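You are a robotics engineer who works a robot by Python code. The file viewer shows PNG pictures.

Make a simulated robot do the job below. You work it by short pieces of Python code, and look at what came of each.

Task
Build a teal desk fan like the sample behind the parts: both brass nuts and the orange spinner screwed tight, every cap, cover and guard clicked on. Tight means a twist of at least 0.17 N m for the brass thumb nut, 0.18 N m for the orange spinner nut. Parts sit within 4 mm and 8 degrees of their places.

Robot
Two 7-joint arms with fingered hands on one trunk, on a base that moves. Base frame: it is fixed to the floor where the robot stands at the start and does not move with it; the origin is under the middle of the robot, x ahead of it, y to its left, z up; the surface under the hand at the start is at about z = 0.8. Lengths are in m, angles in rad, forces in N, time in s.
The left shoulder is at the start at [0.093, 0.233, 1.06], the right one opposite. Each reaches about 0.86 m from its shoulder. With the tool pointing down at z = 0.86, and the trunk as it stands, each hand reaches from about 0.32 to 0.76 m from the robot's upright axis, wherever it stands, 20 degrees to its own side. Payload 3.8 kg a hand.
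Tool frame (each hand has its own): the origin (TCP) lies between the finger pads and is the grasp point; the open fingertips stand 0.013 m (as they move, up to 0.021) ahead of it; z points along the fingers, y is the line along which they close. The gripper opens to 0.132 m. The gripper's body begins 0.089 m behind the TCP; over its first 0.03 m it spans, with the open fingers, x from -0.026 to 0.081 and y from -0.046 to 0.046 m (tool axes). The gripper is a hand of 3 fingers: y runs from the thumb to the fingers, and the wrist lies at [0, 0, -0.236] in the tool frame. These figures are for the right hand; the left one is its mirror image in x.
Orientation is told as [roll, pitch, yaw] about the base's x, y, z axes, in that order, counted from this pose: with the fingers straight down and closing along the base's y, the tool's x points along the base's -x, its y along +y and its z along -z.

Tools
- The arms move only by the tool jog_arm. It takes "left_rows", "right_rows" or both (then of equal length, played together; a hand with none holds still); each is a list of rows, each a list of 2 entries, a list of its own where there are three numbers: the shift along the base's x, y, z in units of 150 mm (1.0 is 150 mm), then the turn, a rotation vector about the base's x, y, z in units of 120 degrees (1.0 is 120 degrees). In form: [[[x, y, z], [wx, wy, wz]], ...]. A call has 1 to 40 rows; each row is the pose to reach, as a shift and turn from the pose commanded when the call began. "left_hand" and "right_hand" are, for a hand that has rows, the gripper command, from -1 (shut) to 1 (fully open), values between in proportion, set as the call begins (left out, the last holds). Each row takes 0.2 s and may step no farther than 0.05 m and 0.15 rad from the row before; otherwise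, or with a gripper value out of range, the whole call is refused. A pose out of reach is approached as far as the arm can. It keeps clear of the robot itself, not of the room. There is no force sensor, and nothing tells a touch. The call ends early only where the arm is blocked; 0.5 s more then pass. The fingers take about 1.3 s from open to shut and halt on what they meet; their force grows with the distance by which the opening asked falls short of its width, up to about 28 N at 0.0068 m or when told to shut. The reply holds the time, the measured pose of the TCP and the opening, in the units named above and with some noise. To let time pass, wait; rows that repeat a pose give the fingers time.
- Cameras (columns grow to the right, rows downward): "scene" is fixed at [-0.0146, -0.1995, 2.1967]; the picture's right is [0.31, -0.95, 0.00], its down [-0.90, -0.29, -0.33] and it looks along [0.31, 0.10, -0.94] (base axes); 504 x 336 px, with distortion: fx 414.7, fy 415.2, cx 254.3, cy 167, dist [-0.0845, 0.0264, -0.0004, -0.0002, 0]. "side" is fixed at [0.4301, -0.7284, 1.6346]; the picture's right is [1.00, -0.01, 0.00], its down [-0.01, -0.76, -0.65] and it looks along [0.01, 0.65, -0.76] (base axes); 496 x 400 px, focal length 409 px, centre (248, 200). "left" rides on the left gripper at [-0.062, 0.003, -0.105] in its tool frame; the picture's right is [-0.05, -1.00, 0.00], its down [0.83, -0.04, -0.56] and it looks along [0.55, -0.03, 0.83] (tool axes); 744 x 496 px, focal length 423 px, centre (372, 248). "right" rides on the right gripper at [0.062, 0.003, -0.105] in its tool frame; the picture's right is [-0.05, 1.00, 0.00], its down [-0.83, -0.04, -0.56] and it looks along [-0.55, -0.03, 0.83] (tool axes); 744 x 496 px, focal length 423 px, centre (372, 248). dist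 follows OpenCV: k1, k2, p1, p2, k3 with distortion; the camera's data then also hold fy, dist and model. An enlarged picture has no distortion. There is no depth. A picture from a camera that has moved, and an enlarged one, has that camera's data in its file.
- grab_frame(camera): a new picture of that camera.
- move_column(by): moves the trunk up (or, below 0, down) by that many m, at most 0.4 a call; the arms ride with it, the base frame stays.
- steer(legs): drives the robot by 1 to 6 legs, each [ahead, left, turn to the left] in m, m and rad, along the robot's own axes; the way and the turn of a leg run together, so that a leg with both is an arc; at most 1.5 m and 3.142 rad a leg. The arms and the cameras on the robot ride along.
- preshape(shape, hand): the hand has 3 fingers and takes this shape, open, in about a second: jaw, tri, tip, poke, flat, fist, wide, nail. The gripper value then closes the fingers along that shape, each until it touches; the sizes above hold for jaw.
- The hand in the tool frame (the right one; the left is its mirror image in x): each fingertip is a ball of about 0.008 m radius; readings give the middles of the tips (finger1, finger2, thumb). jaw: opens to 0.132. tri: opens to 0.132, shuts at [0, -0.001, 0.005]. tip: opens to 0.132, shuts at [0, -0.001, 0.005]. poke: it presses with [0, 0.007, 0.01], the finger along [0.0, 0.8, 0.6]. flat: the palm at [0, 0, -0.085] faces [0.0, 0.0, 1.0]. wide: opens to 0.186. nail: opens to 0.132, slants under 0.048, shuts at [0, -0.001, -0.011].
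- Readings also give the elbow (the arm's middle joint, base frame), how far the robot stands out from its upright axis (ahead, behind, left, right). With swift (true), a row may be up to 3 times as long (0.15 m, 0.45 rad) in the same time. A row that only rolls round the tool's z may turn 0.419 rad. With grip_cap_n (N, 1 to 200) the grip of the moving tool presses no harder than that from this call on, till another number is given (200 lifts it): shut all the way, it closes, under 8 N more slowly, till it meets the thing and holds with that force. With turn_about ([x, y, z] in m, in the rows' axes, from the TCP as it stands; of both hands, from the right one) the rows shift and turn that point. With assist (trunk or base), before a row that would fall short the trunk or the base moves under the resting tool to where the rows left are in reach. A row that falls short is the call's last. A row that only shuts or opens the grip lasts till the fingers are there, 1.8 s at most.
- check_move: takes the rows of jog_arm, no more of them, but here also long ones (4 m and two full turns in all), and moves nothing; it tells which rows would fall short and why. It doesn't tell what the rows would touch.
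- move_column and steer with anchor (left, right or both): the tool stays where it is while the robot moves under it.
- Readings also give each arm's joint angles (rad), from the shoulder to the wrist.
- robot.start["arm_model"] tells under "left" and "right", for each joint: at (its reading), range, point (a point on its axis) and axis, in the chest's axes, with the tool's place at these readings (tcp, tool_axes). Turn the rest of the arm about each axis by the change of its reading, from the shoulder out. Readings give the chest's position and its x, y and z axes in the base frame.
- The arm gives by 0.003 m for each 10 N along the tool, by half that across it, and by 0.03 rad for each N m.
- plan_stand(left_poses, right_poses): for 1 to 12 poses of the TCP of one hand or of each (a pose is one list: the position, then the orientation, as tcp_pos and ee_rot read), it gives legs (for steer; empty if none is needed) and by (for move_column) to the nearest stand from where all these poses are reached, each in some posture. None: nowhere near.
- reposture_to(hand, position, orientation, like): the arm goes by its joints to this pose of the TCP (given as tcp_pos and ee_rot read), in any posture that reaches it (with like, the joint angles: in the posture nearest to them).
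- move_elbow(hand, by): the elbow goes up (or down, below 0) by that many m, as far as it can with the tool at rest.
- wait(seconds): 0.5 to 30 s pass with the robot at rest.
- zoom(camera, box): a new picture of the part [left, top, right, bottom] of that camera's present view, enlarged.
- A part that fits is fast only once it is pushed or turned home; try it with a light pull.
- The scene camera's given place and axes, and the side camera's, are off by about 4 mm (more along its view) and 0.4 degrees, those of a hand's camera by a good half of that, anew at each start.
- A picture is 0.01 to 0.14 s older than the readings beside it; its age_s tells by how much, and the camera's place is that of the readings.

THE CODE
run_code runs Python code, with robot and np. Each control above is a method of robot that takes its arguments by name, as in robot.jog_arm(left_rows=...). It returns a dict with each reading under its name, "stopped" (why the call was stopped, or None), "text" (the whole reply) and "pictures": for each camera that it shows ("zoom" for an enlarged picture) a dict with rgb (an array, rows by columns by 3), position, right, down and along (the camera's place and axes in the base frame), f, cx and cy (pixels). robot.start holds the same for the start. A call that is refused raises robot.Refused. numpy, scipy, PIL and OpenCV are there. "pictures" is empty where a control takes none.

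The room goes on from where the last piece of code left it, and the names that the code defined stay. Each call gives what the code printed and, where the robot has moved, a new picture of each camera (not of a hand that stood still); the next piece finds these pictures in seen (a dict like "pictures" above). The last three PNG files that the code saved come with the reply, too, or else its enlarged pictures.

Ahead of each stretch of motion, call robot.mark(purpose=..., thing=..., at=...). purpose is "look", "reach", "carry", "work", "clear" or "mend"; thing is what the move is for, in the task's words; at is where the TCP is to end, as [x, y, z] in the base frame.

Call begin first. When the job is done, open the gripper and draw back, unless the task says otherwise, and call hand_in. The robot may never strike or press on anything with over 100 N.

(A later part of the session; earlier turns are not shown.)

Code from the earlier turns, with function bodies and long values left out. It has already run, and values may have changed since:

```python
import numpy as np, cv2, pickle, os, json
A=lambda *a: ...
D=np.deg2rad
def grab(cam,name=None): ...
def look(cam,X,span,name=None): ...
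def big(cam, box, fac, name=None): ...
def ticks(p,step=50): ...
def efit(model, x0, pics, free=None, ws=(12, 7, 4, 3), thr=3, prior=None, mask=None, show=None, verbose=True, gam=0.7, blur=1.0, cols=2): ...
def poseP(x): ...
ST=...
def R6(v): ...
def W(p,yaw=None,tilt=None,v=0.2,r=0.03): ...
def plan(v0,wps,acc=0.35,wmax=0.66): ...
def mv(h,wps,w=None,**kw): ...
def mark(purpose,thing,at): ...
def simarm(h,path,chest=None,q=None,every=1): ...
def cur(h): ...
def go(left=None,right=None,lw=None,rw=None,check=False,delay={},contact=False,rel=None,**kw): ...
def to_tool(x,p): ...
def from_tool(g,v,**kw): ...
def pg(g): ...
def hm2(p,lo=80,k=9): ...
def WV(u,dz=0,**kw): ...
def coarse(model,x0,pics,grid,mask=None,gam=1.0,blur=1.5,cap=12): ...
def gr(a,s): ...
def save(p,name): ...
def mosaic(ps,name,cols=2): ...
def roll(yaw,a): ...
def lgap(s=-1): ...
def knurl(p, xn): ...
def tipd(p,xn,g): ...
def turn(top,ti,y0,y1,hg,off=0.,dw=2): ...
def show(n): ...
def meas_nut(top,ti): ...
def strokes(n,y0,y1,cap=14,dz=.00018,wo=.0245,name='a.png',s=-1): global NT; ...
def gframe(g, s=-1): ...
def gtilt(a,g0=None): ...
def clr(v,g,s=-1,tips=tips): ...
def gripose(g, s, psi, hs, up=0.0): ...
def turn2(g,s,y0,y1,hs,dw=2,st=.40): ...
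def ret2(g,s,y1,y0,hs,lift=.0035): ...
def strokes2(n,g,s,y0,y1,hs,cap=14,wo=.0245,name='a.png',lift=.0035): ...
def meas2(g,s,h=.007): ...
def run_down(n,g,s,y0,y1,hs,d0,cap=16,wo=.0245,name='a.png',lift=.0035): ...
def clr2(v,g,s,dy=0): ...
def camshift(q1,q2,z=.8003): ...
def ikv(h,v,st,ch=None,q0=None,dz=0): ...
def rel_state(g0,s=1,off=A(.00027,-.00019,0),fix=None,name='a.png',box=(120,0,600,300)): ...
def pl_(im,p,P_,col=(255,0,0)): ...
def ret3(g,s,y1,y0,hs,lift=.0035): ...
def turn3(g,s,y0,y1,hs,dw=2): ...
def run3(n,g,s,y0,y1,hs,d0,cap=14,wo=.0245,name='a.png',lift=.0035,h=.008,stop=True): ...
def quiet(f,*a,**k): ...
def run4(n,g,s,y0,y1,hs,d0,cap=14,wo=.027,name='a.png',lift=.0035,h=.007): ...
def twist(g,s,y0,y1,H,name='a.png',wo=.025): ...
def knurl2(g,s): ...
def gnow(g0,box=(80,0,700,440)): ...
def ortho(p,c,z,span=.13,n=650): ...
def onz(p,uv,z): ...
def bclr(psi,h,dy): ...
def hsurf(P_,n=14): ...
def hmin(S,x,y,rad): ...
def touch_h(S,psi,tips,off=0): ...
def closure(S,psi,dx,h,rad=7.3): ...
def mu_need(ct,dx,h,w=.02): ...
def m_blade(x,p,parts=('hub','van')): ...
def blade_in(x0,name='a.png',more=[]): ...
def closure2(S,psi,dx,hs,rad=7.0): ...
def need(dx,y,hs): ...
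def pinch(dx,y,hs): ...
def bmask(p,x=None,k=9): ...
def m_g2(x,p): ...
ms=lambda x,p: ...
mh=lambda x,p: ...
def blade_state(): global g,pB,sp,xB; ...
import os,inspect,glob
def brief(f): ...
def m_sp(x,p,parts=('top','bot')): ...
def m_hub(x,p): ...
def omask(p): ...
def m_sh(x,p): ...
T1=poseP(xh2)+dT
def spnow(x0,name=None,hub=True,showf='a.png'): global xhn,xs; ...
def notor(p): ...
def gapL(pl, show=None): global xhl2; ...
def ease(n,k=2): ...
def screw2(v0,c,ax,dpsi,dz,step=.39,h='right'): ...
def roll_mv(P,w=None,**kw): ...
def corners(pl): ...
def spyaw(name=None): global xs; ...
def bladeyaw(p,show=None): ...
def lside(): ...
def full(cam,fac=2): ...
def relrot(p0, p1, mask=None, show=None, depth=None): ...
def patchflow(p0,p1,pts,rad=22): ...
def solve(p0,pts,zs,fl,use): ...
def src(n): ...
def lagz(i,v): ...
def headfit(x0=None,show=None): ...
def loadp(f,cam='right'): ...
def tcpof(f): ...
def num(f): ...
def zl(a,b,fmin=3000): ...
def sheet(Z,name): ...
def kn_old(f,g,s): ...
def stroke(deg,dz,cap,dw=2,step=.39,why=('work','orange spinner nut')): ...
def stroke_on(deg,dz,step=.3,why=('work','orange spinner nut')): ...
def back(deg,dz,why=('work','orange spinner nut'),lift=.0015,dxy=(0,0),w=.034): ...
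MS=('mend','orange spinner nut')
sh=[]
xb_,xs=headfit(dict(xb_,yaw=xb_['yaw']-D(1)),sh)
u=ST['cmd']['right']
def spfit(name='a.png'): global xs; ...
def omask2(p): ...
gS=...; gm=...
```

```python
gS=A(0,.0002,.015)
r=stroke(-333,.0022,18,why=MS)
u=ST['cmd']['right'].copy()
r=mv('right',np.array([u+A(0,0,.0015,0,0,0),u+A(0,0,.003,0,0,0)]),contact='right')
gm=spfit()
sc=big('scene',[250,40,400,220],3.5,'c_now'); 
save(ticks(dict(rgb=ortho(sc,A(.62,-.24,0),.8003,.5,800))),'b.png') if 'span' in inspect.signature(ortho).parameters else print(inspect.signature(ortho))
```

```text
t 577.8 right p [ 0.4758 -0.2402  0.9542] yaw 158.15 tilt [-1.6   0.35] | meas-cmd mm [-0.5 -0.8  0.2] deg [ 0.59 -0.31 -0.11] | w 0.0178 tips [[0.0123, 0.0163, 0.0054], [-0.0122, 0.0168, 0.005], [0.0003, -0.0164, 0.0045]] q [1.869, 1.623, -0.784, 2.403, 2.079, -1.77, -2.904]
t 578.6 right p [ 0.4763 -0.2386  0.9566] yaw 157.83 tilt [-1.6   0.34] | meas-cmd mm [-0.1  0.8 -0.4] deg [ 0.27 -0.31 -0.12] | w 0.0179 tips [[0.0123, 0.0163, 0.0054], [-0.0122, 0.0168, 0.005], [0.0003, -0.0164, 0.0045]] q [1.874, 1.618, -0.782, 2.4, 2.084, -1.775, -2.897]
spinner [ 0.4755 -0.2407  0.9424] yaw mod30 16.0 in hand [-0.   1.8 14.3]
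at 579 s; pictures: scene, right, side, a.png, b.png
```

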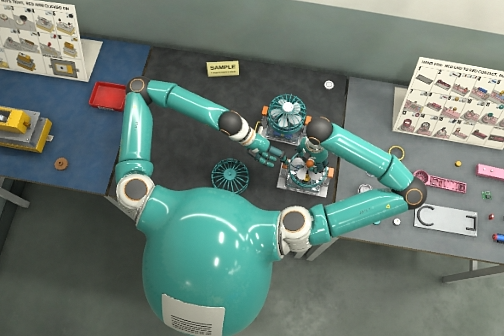

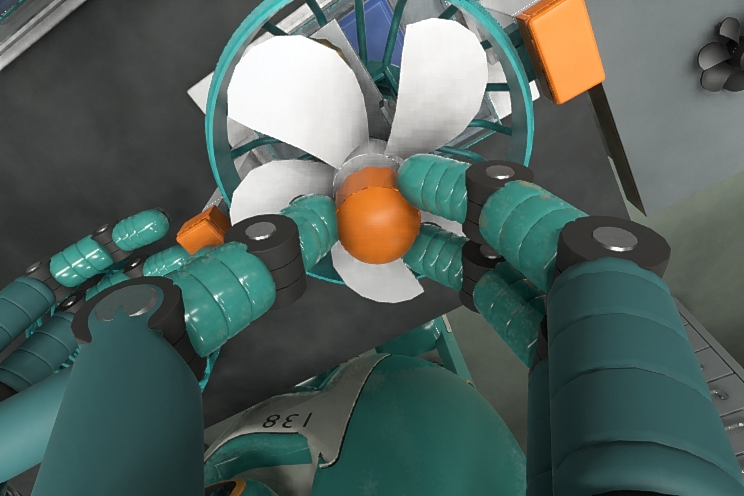

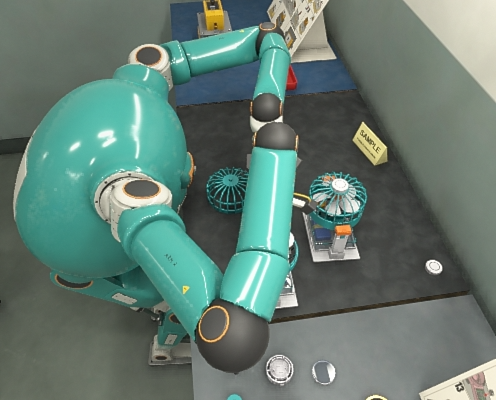

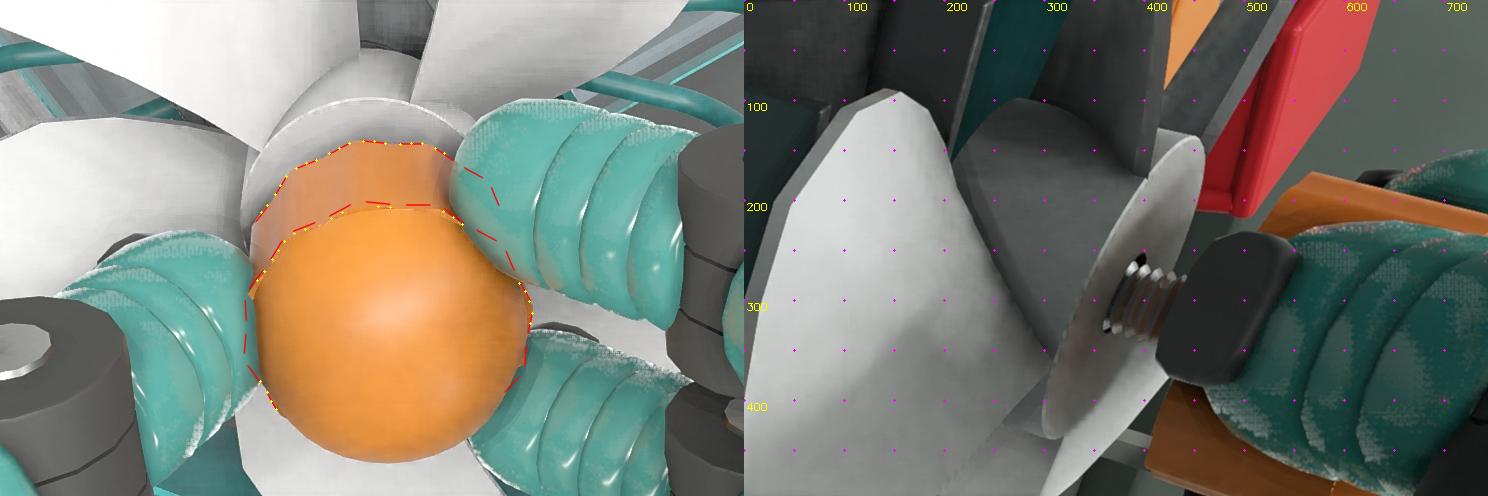

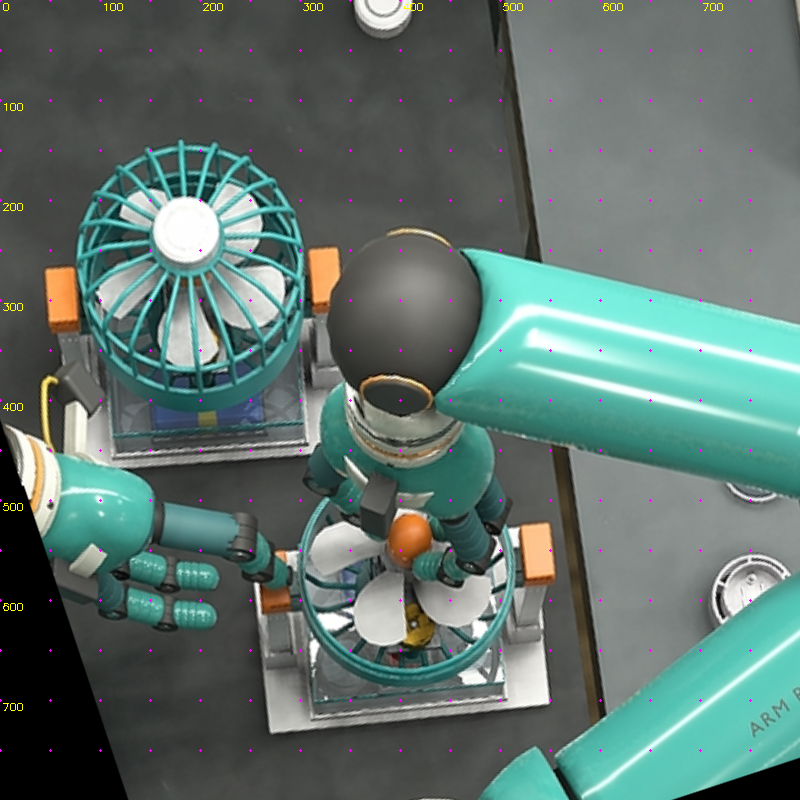

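```python
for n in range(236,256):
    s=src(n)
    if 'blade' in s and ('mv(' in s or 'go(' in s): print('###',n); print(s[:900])
SPOT=A(.59,-.283,.8003); u=ST['cmd']['right'].copy(); gS=A(0,.0015,.0143)
yw=D(150); v=np.r_[0,0,0,yw,roll(yw,D(1.3))]; v[:3]=SPOT+A(0,0,.0002)-R6(v)@gS
wr=[W(u[:3]+A(0,0,.016),v=.05,r=.006),W(A(.55,-.27,.975),D(153),v=.2,r=.03),WV(v,.05,v=.2,r=.03),WV(v,.008,v=.1,r=.005),WV(v,v=.03)]
P=go(right=wr,check=True)['right']; print(P[:,:3].round(3))
```

```text
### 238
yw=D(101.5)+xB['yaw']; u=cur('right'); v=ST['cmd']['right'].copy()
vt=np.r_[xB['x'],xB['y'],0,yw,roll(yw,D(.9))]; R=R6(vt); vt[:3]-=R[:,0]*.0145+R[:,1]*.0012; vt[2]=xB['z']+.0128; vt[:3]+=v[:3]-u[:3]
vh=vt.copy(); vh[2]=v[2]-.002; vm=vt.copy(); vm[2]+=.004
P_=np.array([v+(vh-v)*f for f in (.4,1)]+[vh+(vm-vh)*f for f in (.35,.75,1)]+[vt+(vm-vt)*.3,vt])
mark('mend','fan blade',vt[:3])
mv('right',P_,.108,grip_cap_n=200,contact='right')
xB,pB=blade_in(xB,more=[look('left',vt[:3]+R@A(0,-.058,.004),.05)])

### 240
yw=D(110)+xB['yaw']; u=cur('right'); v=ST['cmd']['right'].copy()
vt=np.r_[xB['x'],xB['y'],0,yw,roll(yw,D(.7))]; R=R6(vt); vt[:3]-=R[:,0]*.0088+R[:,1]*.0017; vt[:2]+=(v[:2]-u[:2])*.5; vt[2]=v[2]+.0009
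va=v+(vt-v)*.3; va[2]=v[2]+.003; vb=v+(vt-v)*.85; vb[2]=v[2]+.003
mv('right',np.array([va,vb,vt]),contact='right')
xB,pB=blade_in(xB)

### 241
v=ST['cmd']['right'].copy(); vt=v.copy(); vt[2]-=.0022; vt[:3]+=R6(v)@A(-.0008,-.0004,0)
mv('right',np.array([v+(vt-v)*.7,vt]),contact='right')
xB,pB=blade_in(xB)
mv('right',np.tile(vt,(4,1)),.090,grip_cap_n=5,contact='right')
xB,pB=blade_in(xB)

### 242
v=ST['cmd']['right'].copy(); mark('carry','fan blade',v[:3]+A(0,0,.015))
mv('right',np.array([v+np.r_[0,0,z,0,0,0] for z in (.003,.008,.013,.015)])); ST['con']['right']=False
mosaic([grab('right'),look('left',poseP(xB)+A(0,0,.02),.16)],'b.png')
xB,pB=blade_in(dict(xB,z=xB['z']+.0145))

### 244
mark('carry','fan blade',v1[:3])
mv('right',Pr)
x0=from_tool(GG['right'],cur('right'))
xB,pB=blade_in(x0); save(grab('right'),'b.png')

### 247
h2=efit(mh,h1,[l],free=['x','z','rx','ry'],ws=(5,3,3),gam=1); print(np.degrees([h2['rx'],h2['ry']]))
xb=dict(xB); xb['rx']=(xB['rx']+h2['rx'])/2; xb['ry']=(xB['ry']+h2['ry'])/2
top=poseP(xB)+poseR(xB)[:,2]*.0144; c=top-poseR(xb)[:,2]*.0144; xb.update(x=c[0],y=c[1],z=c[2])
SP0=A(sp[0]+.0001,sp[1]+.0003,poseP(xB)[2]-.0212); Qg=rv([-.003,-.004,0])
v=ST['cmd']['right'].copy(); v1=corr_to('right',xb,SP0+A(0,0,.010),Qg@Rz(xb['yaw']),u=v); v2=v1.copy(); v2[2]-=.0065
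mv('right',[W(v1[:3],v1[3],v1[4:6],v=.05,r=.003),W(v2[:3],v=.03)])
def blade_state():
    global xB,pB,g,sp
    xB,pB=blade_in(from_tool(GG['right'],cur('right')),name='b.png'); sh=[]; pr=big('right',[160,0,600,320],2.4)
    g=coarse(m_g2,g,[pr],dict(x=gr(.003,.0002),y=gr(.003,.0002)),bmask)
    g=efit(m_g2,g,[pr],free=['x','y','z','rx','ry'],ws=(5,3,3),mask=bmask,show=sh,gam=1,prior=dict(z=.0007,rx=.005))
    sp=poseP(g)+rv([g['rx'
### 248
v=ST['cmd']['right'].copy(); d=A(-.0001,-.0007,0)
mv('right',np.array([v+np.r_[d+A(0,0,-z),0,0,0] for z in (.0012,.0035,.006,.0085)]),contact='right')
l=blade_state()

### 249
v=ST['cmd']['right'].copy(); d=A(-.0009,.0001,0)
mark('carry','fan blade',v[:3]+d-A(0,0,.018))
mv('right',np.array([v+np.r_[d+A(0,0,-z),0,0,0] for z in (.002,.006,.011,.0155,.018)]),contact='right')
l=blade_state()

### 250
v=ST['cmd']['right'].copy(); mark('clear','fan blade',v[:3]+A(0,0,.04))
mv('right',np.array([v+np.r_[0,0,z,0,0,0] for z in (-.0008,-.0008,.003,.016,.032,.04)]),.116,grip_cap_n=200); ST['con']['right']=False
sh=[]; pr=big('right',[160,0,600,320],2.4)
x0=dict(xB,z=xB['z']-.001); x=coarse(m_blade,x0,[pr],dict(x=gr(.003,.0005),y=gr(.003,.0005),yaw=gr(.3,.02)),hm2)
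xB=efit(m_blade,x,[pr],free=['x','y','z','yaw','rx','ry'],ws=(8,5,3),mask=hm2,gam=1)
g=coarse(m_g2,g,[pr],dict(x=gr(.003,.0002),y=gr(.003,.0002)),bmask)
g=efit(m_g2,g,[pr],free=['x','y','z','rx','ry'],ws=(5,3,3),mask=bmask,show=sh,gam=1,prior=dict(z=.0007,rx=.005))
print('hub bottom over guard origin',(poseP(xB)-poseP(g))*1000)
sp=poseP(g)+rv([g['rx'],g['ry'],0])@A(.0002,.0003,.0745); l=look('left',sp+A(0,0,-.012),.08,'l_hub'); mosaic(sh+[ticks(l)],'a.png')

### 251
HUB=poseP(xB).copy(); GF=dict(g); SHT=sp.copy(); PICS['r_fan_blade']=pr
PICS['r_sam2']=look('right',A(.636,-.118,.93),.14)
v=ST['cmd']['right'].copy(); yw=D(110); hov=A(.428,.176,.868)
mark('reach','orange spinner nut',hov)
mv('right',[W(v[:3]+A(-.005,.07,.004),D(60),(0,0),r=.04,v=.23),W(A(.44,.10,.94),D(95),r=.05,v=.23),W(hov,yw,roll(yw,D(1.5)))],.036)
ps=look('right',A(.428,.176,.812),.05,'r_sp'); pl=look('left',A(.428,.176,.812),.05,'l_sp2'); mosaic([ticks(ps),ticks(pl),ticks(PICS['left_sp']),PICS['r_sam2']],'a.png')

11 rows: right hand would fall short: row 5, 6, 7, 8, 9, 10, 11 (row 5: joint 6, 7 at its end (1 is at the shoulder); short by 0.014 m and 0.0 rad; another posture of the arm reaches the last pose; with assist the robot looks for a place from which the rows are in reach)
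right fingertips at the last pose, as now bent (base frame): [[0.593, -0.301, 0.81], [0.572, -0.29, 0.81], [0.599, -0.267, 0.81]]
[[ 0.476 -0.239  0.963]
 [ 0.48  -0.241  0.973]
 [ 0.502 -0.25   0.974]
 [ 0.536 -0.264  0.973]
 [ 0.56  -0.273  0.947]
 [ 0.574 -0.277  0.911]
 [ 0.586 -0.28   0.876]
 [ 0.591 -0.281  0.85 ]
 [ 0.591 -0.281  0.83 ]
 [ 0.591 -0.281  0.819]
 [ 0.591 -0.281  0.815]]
at 579 s; pictures: scene, side
```

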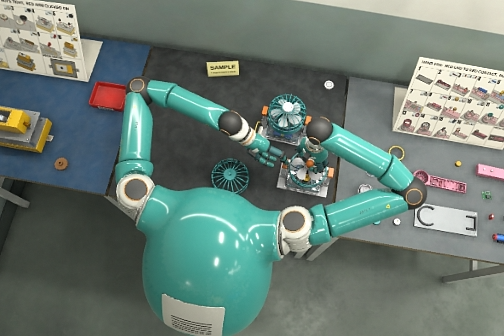

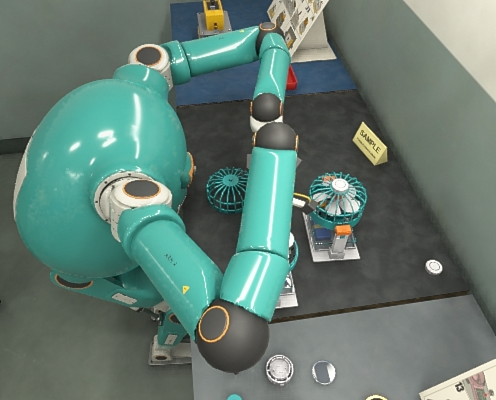

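```python
SPOT=A(.595,-.286,.8003)
yw=D(132); v=np.r_[0,0,0,yw,roll(yw,D(1.3))]; v[:3]=SPOT+A(0,0,.0002)-R6(v)@gS
wr=[W(u[:3]+A(0,0,.014),v=.05,r=.004),W(A(.555,-.272,.968),D(138),v=.2,r=.03),WV(v,.07,v=.2,r=.03),WV(v,.008,v=.1,r=.005),WV(v,v=.03)]
P=go(right=wr,check=True)['right']; print(np.c_[P[:,:3].round(3),np.degrees(P[:,3]).round()]); simarm('right',P)
```

```text
12 rows: every row is in reach
right fingertips at the last pose, as now bent (base frame): [[0.592, -0.304, 0.81], [0.575, -0.287, 0.81], [0.608, -0.274, 0.81]]
[[  0.476  -0.239   0.963 158.   ]
 [  0.48   -0.241   0.971 157.   ]
 [  0.498  -0.248   0.97  152.   ]
 [  0.525  -0.26    0.969 146.   ]
 [  0.555  -0.271   0.959 139.   ]
 [  0.575  -0.278   0.928 135.   ]
 [  0.59   -0.283   0.895 133.   ]
 [  0.596  -0.285   0.869 132.   ]
 [  0.596  -0.285   0.848 132.   ]
 [  0.596  -0.285   0.83  132.   ]
 [  0.596  -0.285   0.819 132.   ]
 [  0.596  -0.285   0.815 132.   ]]
[ 0.476 -0.239  0.963] 158 [ 1.85  1.61 -0.74  2.38  2.1  -1.8  -2.89] err 0.0000 0.000 [ 0.41 -0.52  1.12]
[ 0.48  -0.241  0.971] 157 [ 1.86  1.61 -0.72  2.36  2.11 -1.82 -2.89] err 0.0000 0.000 [ 0.41 -0.51  1.13]
[ 0.498 -0.248  0.97 ] 152 [ 1.86  1.62 -0.76  2.31  2.07 -1.82 -2.88] err 0.0000 0.000 [ 0.41 -0.52  1.13]
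[ 0.525 -0.26   0.969] 146 [ 1.88  1.63 -0.84  2.22  2.02 -1.82 -2.87] err 0.0000 0.000 [ 0.41 -0.52  1.13]
[ 0.555 -0.271  0.959] 139 [ 1.9   1.63 -0.94  2.13  1.95 -1.79 -2.86] err 0.0000 0.000 [ 0.41 -0.52  1.13]
[ 0.575 -0.278  0.928] 135 [ 1.86  1.63 -1.02  2.1   1.88 -1.71 -2.86] err 0.0000 0.000 [ 0.41 -0.52  1.12]
[ 0.59  -0.283  0.895] 133 [ 1.82  1.62 -1.08  2.07  1.81 -1.64 -2.87] err 0.0000 0.000 [ 0.41 -0.52  1.11]
[ 0.596 -0.285  0.869] 132 [ 1.78  1.6  -1.12  2.07  1.76 -1.58 -2.87] err 0.0000 0.000 [ 0.42 -0.52  1.1 ]
[ 0.596 -0.285  0.848] 132 [ 1.75  1.6  -1.15  2.07  1.72 -1.53 -2.86] err 0.0000 0.000 [ 0.42 -0.52  1.1 ]
[ 0.596 -0.285  0.83 ] 132 [ 1.72  1.59 -1.17  2.08  1.69 -1.49 -2.86] err 0.0000 0.000 [ 0.42 -0.52  1.09]
[ 0.596 -0.285  0.819] 132 [ 1.71  1.58 -1.19  2.08  1.67 -1.46 -2.86] err 0.0000 0.000 [ 0.42 -0.52  1.09]
[ 0.596 -0.285  0.815] 132 [ 1.71  1.58 -1.2   2.08  1.66 -1.45 -2.86] err 0.0000 0.000 [ 0.42 -0.52  1.09]
at 579 s; pictures: scene, side
```

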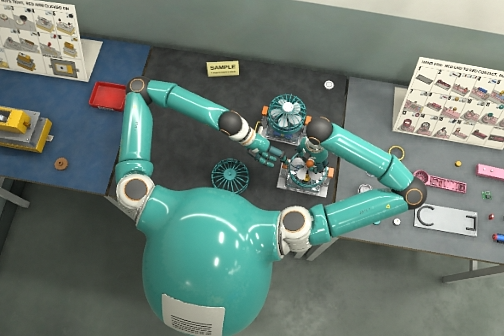

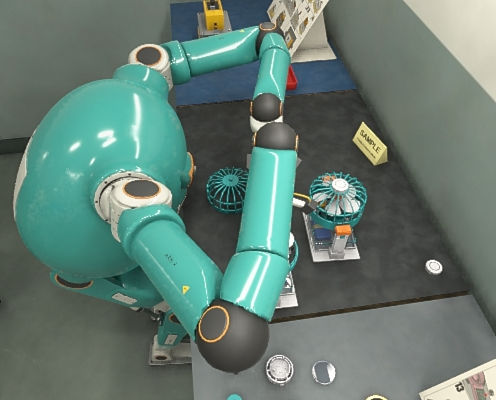

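```python
ST['con']['right']=False
mark(*MS,v); r=mv('right',wr)
pr=look('right',SPOT+A(0,0,.006),.07); sh=[]
x0=dict(x=SPOT[0],y=SPOT[1],z=SPOT[2],yaw=0,rx=0,ry=0)
x=coarse(m_sp,x0,[pr],dict(x=gr(.004,.0002),y=gr(.004,.0002),z=gr(.002,.001),yaw=gr(D(15),D(2.5))),omask2,gam=.7)
xs=efit(m_sp,x,[pr],free=['x','y','z','yaw','rx','ry'],ws=(5,4,3),mask=omask2,show=sh,prior=dict(z=.001,yaw=.3,rx=.03,ry=.03)); pg(to_tool(xs,pr))
mosaic(sh+[look('side',SPOT,.1)],'a.png')
```

```text
t 581.2 right p [ 0.596  -0.2848  0.8152] yaw 132.15 tilt [-0.79  1.14] | meas-cmd mm [-0.6 -0.1  0.8] deg [0.25 0.13 0.29] | w 0.0182 tips [[0.0123, 0.0163, 0.0054], [-0.0122, 0.0168, 0.005], [0.0007, -0.0171, 0.0039]] q [1.613, 1.567, -1.065, 2.079, 1.66, -1.508, -2.857]
{'x': 0.59457, 'y': -0.28623, 'z': 0.80128, 'yaw': -0.16772, 'rx': -0.00762, 'ry': 0.00058} med res 0.26 px, inl 0.94 n 52 sd [0.07 0.1  0.23 6.98 5.03 3.84]
in hand mm [ 0.15  1.65 14.01] axis tilt deg [-0.48  1.06] x-axis [ 0.7854 -0.6187 -0.018 ]
at 581 s; pictures: scene, right, side, a.png
```

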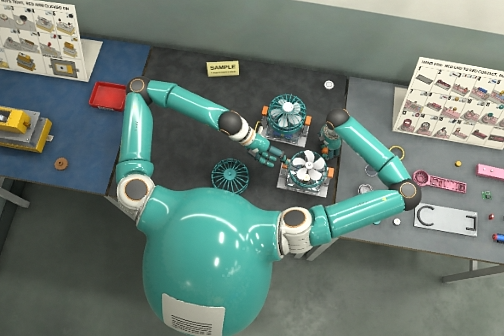

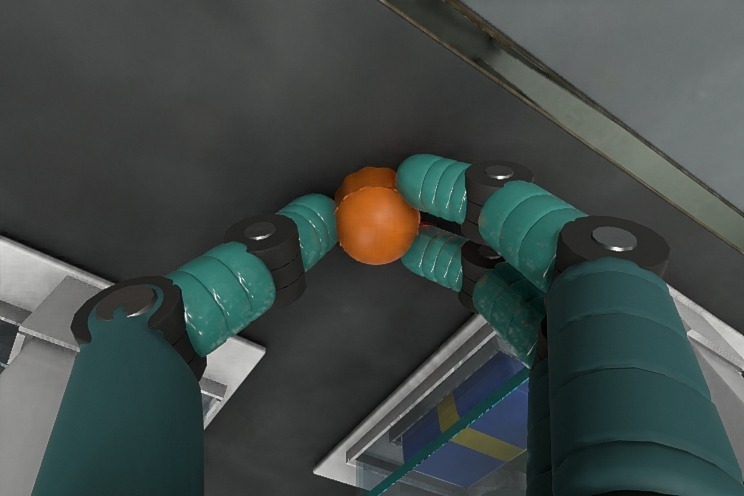

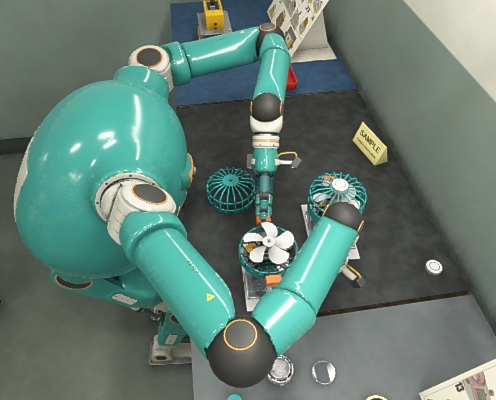

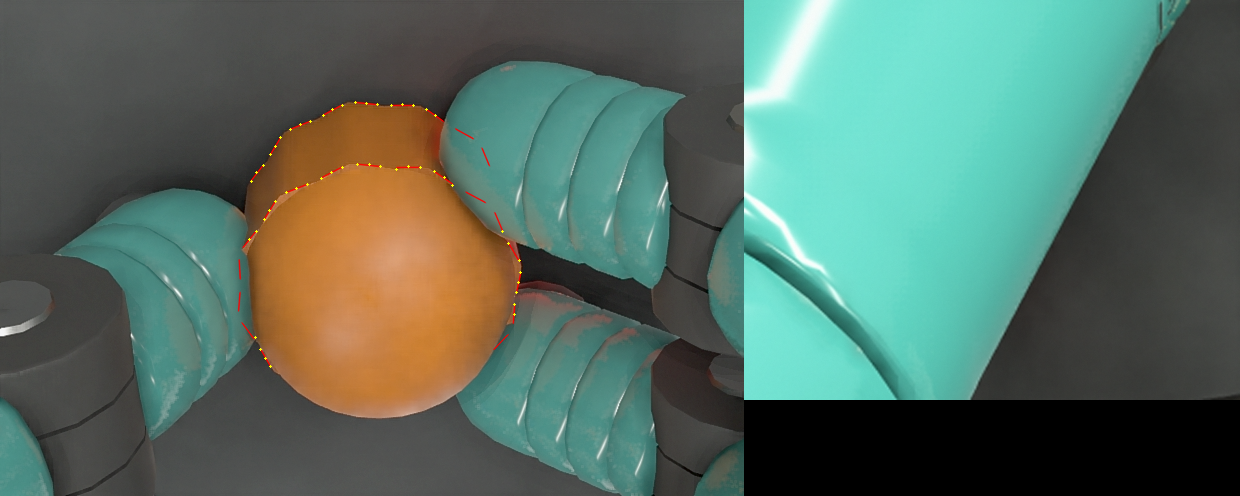

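```python
u=ST['cmd']['right'].copy(); VSP=u.copy(); VSP[2]-=.0008; XSP=dict(xs)
gB=A(.0092,.0019,.0130); yw=D(103.4); vb=np.r_[0,0,0,yw,roll(yw,D(.7))]; vb[:3]=A(.4757,-.2395,.9208)-R6(vb)@gB
mark('mend','fan blade',vb)
P1=plan(VSP,[W(VSP[:3]+A(0,0,.03),v=.15,r=.015),W(A(.575,-.28,.94),D(126),v=.24)])
r=mv('right',np.vstack([VSP[None],VSP[None],P1]),.036,grip_cap_n=200)
r=mv('right',[W(A(.55,-.268,.978),D(119),v=.22,r=.03),WV(vb,.036,v=.2)],.116)
xB,pB=blade_in(dict(x=.4757,y=-.2395,z=.9208,yaw=D(64),rx=0,ry=0),more=[grab('left')])
```

```text
t 584.3 right p [ 0.5746 -0.2796  0.9393] yaw 126.09 tilt [-0.88  1.19] | meas-cmd mm [-0.7  0.7 -1.2] deg [ 0.17 -0.16  0.09] | w 0.0367 tips [[0.0117, 0.0265, 0.0061], [-0.0117, 0.0251, 0.0051], [-0.0006, -0.0272, 0.004]] q [1.817, 1.613, -0.92, 2.075, 1.894, -1.772, -2.707]
t 586.2 right p [ 0.4757 -0.2298  0.9698] yaw 103.41 tilt [-0.2   0.55] | meas-cmd mm [0.2 0.5 0.1] deg [ 0.01 -0.06 -0.23] | w 0.1163 tips [[0.0124, 0.0655, 0.0057], [-0.0121, 0.0659, 0.0051], [0.0004, -0.0669, 0.0037]] q [1.963, 1.611, -0.831, 2.375, 2.124, -1.77, -1.939]
{'rx': 0.00463, 'ry': 0.00361, 'x': 0.47608, 'y': -0.2408, 'z': 0.9201, 'yaw': 1.10991} med res 0.35 px, inl 0.94 n 228 sd [0.02 0.04 0.08 0.93 1.92 1.85]
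scaled a.png 0.945
hub in tool [10.8  1.7 49.7] yaw rel 39.8 tilt [0.3 0.2]
at 586 s; pictures: scene, right, side, a.png
```

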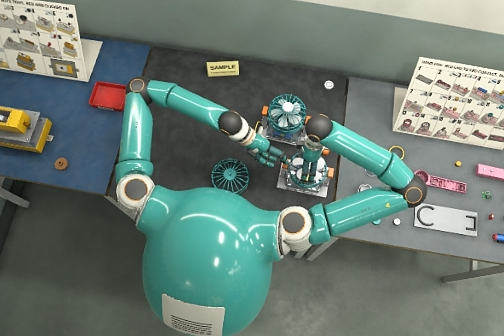

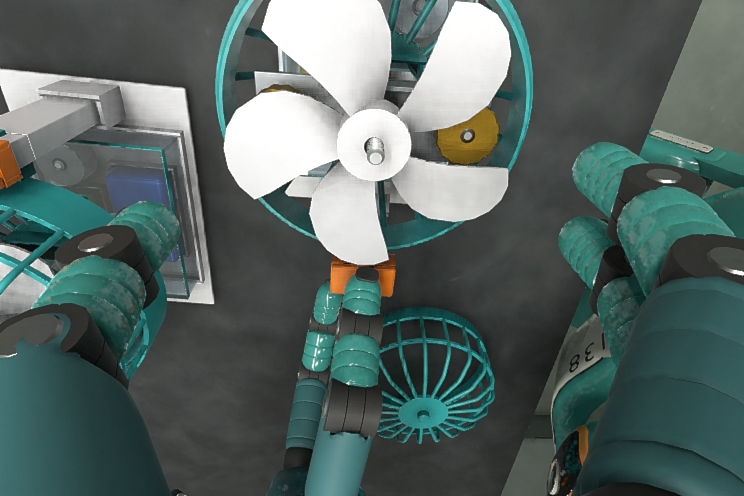

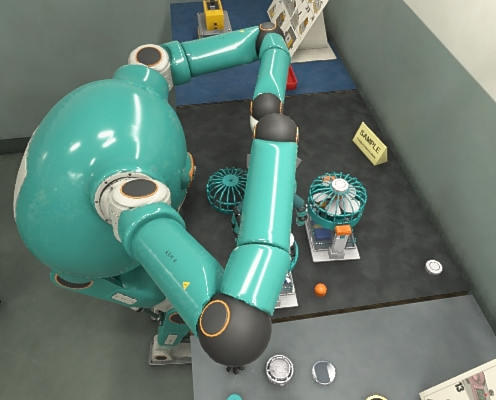

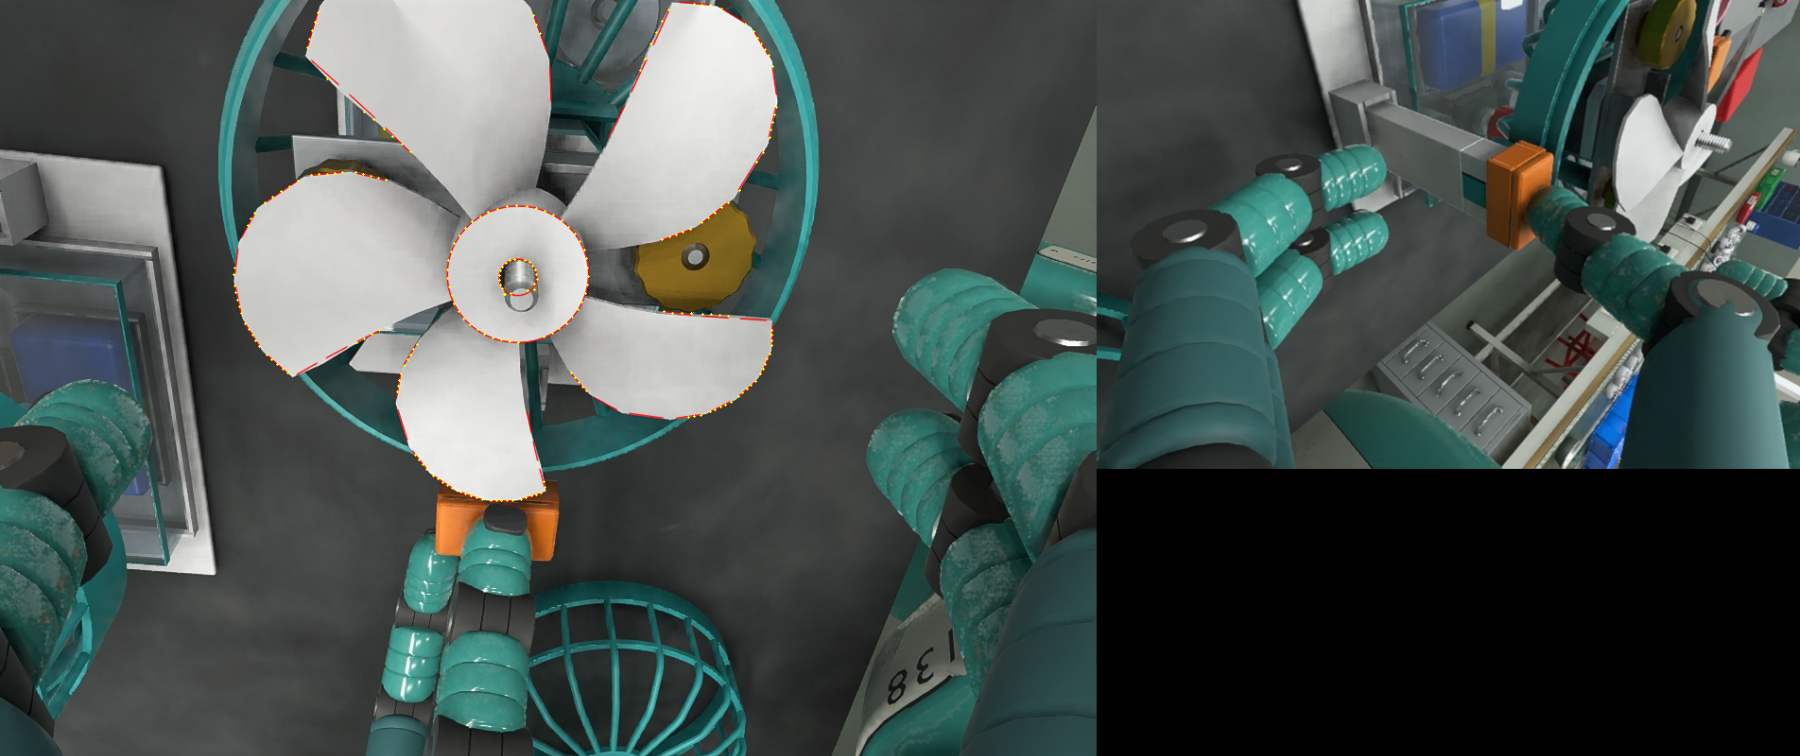

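```python
u=ST['cmd']['right'].copy(); R=R6(u); g=to_tool(xB,pB)[0]
v=u.copy(); v[:3]+=R@(g-gB); v[3]-=D(.4); print(v)
r=mv('right',[WV(v,.008,v=.1,r=.005),WV(v,v=.04)])
xB,pB=blade_in(xB)
g=to_tool(xB,pB)[0]; print(g-gB)
```

```text
[ 0.4759 -0.2314  0.9331  1.7978 -0.0034  0.0095]
t 587.2 right p [ 0.4758 -0.2316  0.9333] yaw 102.97 tilt [-0.23  0.54] | meas-cmd mm [-0.3 -0.7  0.8] deg [-0.14 -0.11 -0.02] | w 0.1163 tips [[0.0124, 0.0655, 0.0057], [-0.0121, 0.0659, 0.0051], [0.0004, -0.0669, 0.0037]] q [1.895, 1.635, -0.899, 2.44, 2.03, -1.674, -1.944]
{'rx': 0.00535, 'ry': 0.00015, 'x': 0.47677, 'y': -0.24079, 'z': 0.91998, 'yaw': 1.10957} med res 0.48 px, inl 0.92 n 248 sd [0.02 0.03 0.05 0.82 1.44 1.32]
hub in tool [ 9.2  1.  13.3] yaw rel 39.4 tilt [0.3 0. ]
[-0.     -0.0009  0.0003]
at 587 s; pictures: scene, right, side, a.png
```

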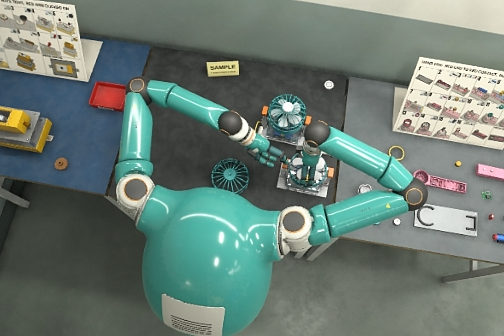

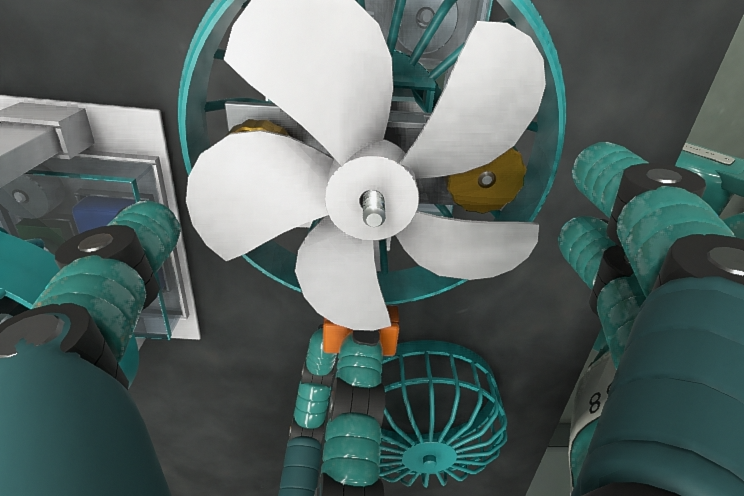

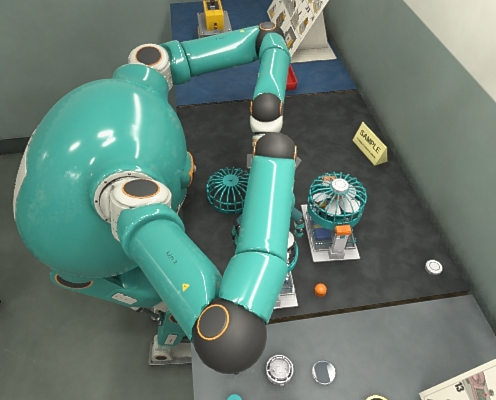

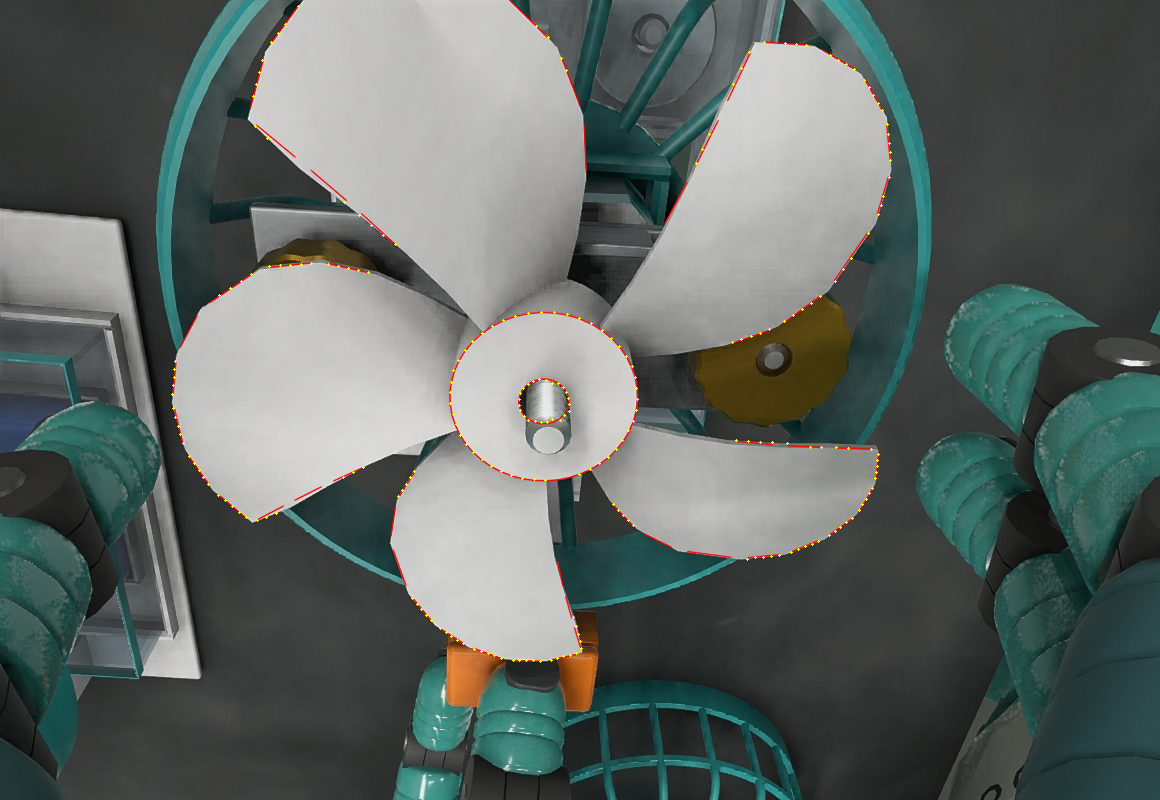

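```python
v=ST['cmd']['right'].copy(); v[:3]+=R6(v)@A(0,-.0008,.0003)
r=mv('right',np.tile(v,(4,1)),.090,grip_cap_n=5,contact='right')
xB,pB=blade_in(xB,'b.png')
r=mv('right',np.array([v+np.r_[0,0,z,0,0,0] for z in (.002,.005,.008)]),contact='right')
xB,pB=blade_in(dict(xB,z=xB['z']+.008),more=[lside()])
```

```text
t 589.3 right p [ 0.4763 -0.2313  0.9336] yaw 102.91 tilt [-0.3   0.41] | meas-cmd mm [-0.3  0.1  0.6] deg [-0.06 -0.07 -0.13] | w 0.087 tips [[0.012, 0.0477, 0.0052], [-0.0121, 0.0538, 0.005], [0.0007, -0.057, 0.004]] q [1.894, 1.632, -0.899, 2.436, 2.025, -1.674, -1.946]
{'rx': 0.03596, 'ry': 0.01799, 'x': 0.47904, 'y': -0.24229, 'z': 0.92134, 'yaw': 1.03361} med res 0.51 px, inl 0.91 n 227 sd [0.02 0.03 0.06 0.92 1.42 1.6 ]
hub in tool [11.3 -0.3 12.3] yaw rel 43.7 tilt [2.1 1. ]
t 590.4 right p [ 0.4768 -0.2331  0.9414] yaw 102.88 tilt [-0.3   0.42] | meas-cmd mm [ 0.2 -1.7  0.4] deg [-0.08 -0.07 -0.11] | w 0.0871 tips [[0.0118, 0.0479, 0.0046], [-0.0112, 0.0514, 0.0043], [-0.0001, -0.0555, 0.0041]] q [1.908, 1.634, -0.887, 2.424, 2.046, -1.693, -1.95]
{'rx': 0.04888, 'ry': 0.02161, 'x': 0.47956, 'y': -0.24601, 'z': 0.92874, 'yaw': 0.93759} med res 1.05 px, inl 0.66 n 114 sd [0.04 0.14 0.22 1.63 4.41 3.53]
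scaled a.png 0.945
hub in tool [13.2  0.1 12.7] yaw rel 49.2 tilt [2.8 1.2]
at 590 s; pictures: scene, right, side, b.png, a.png
```

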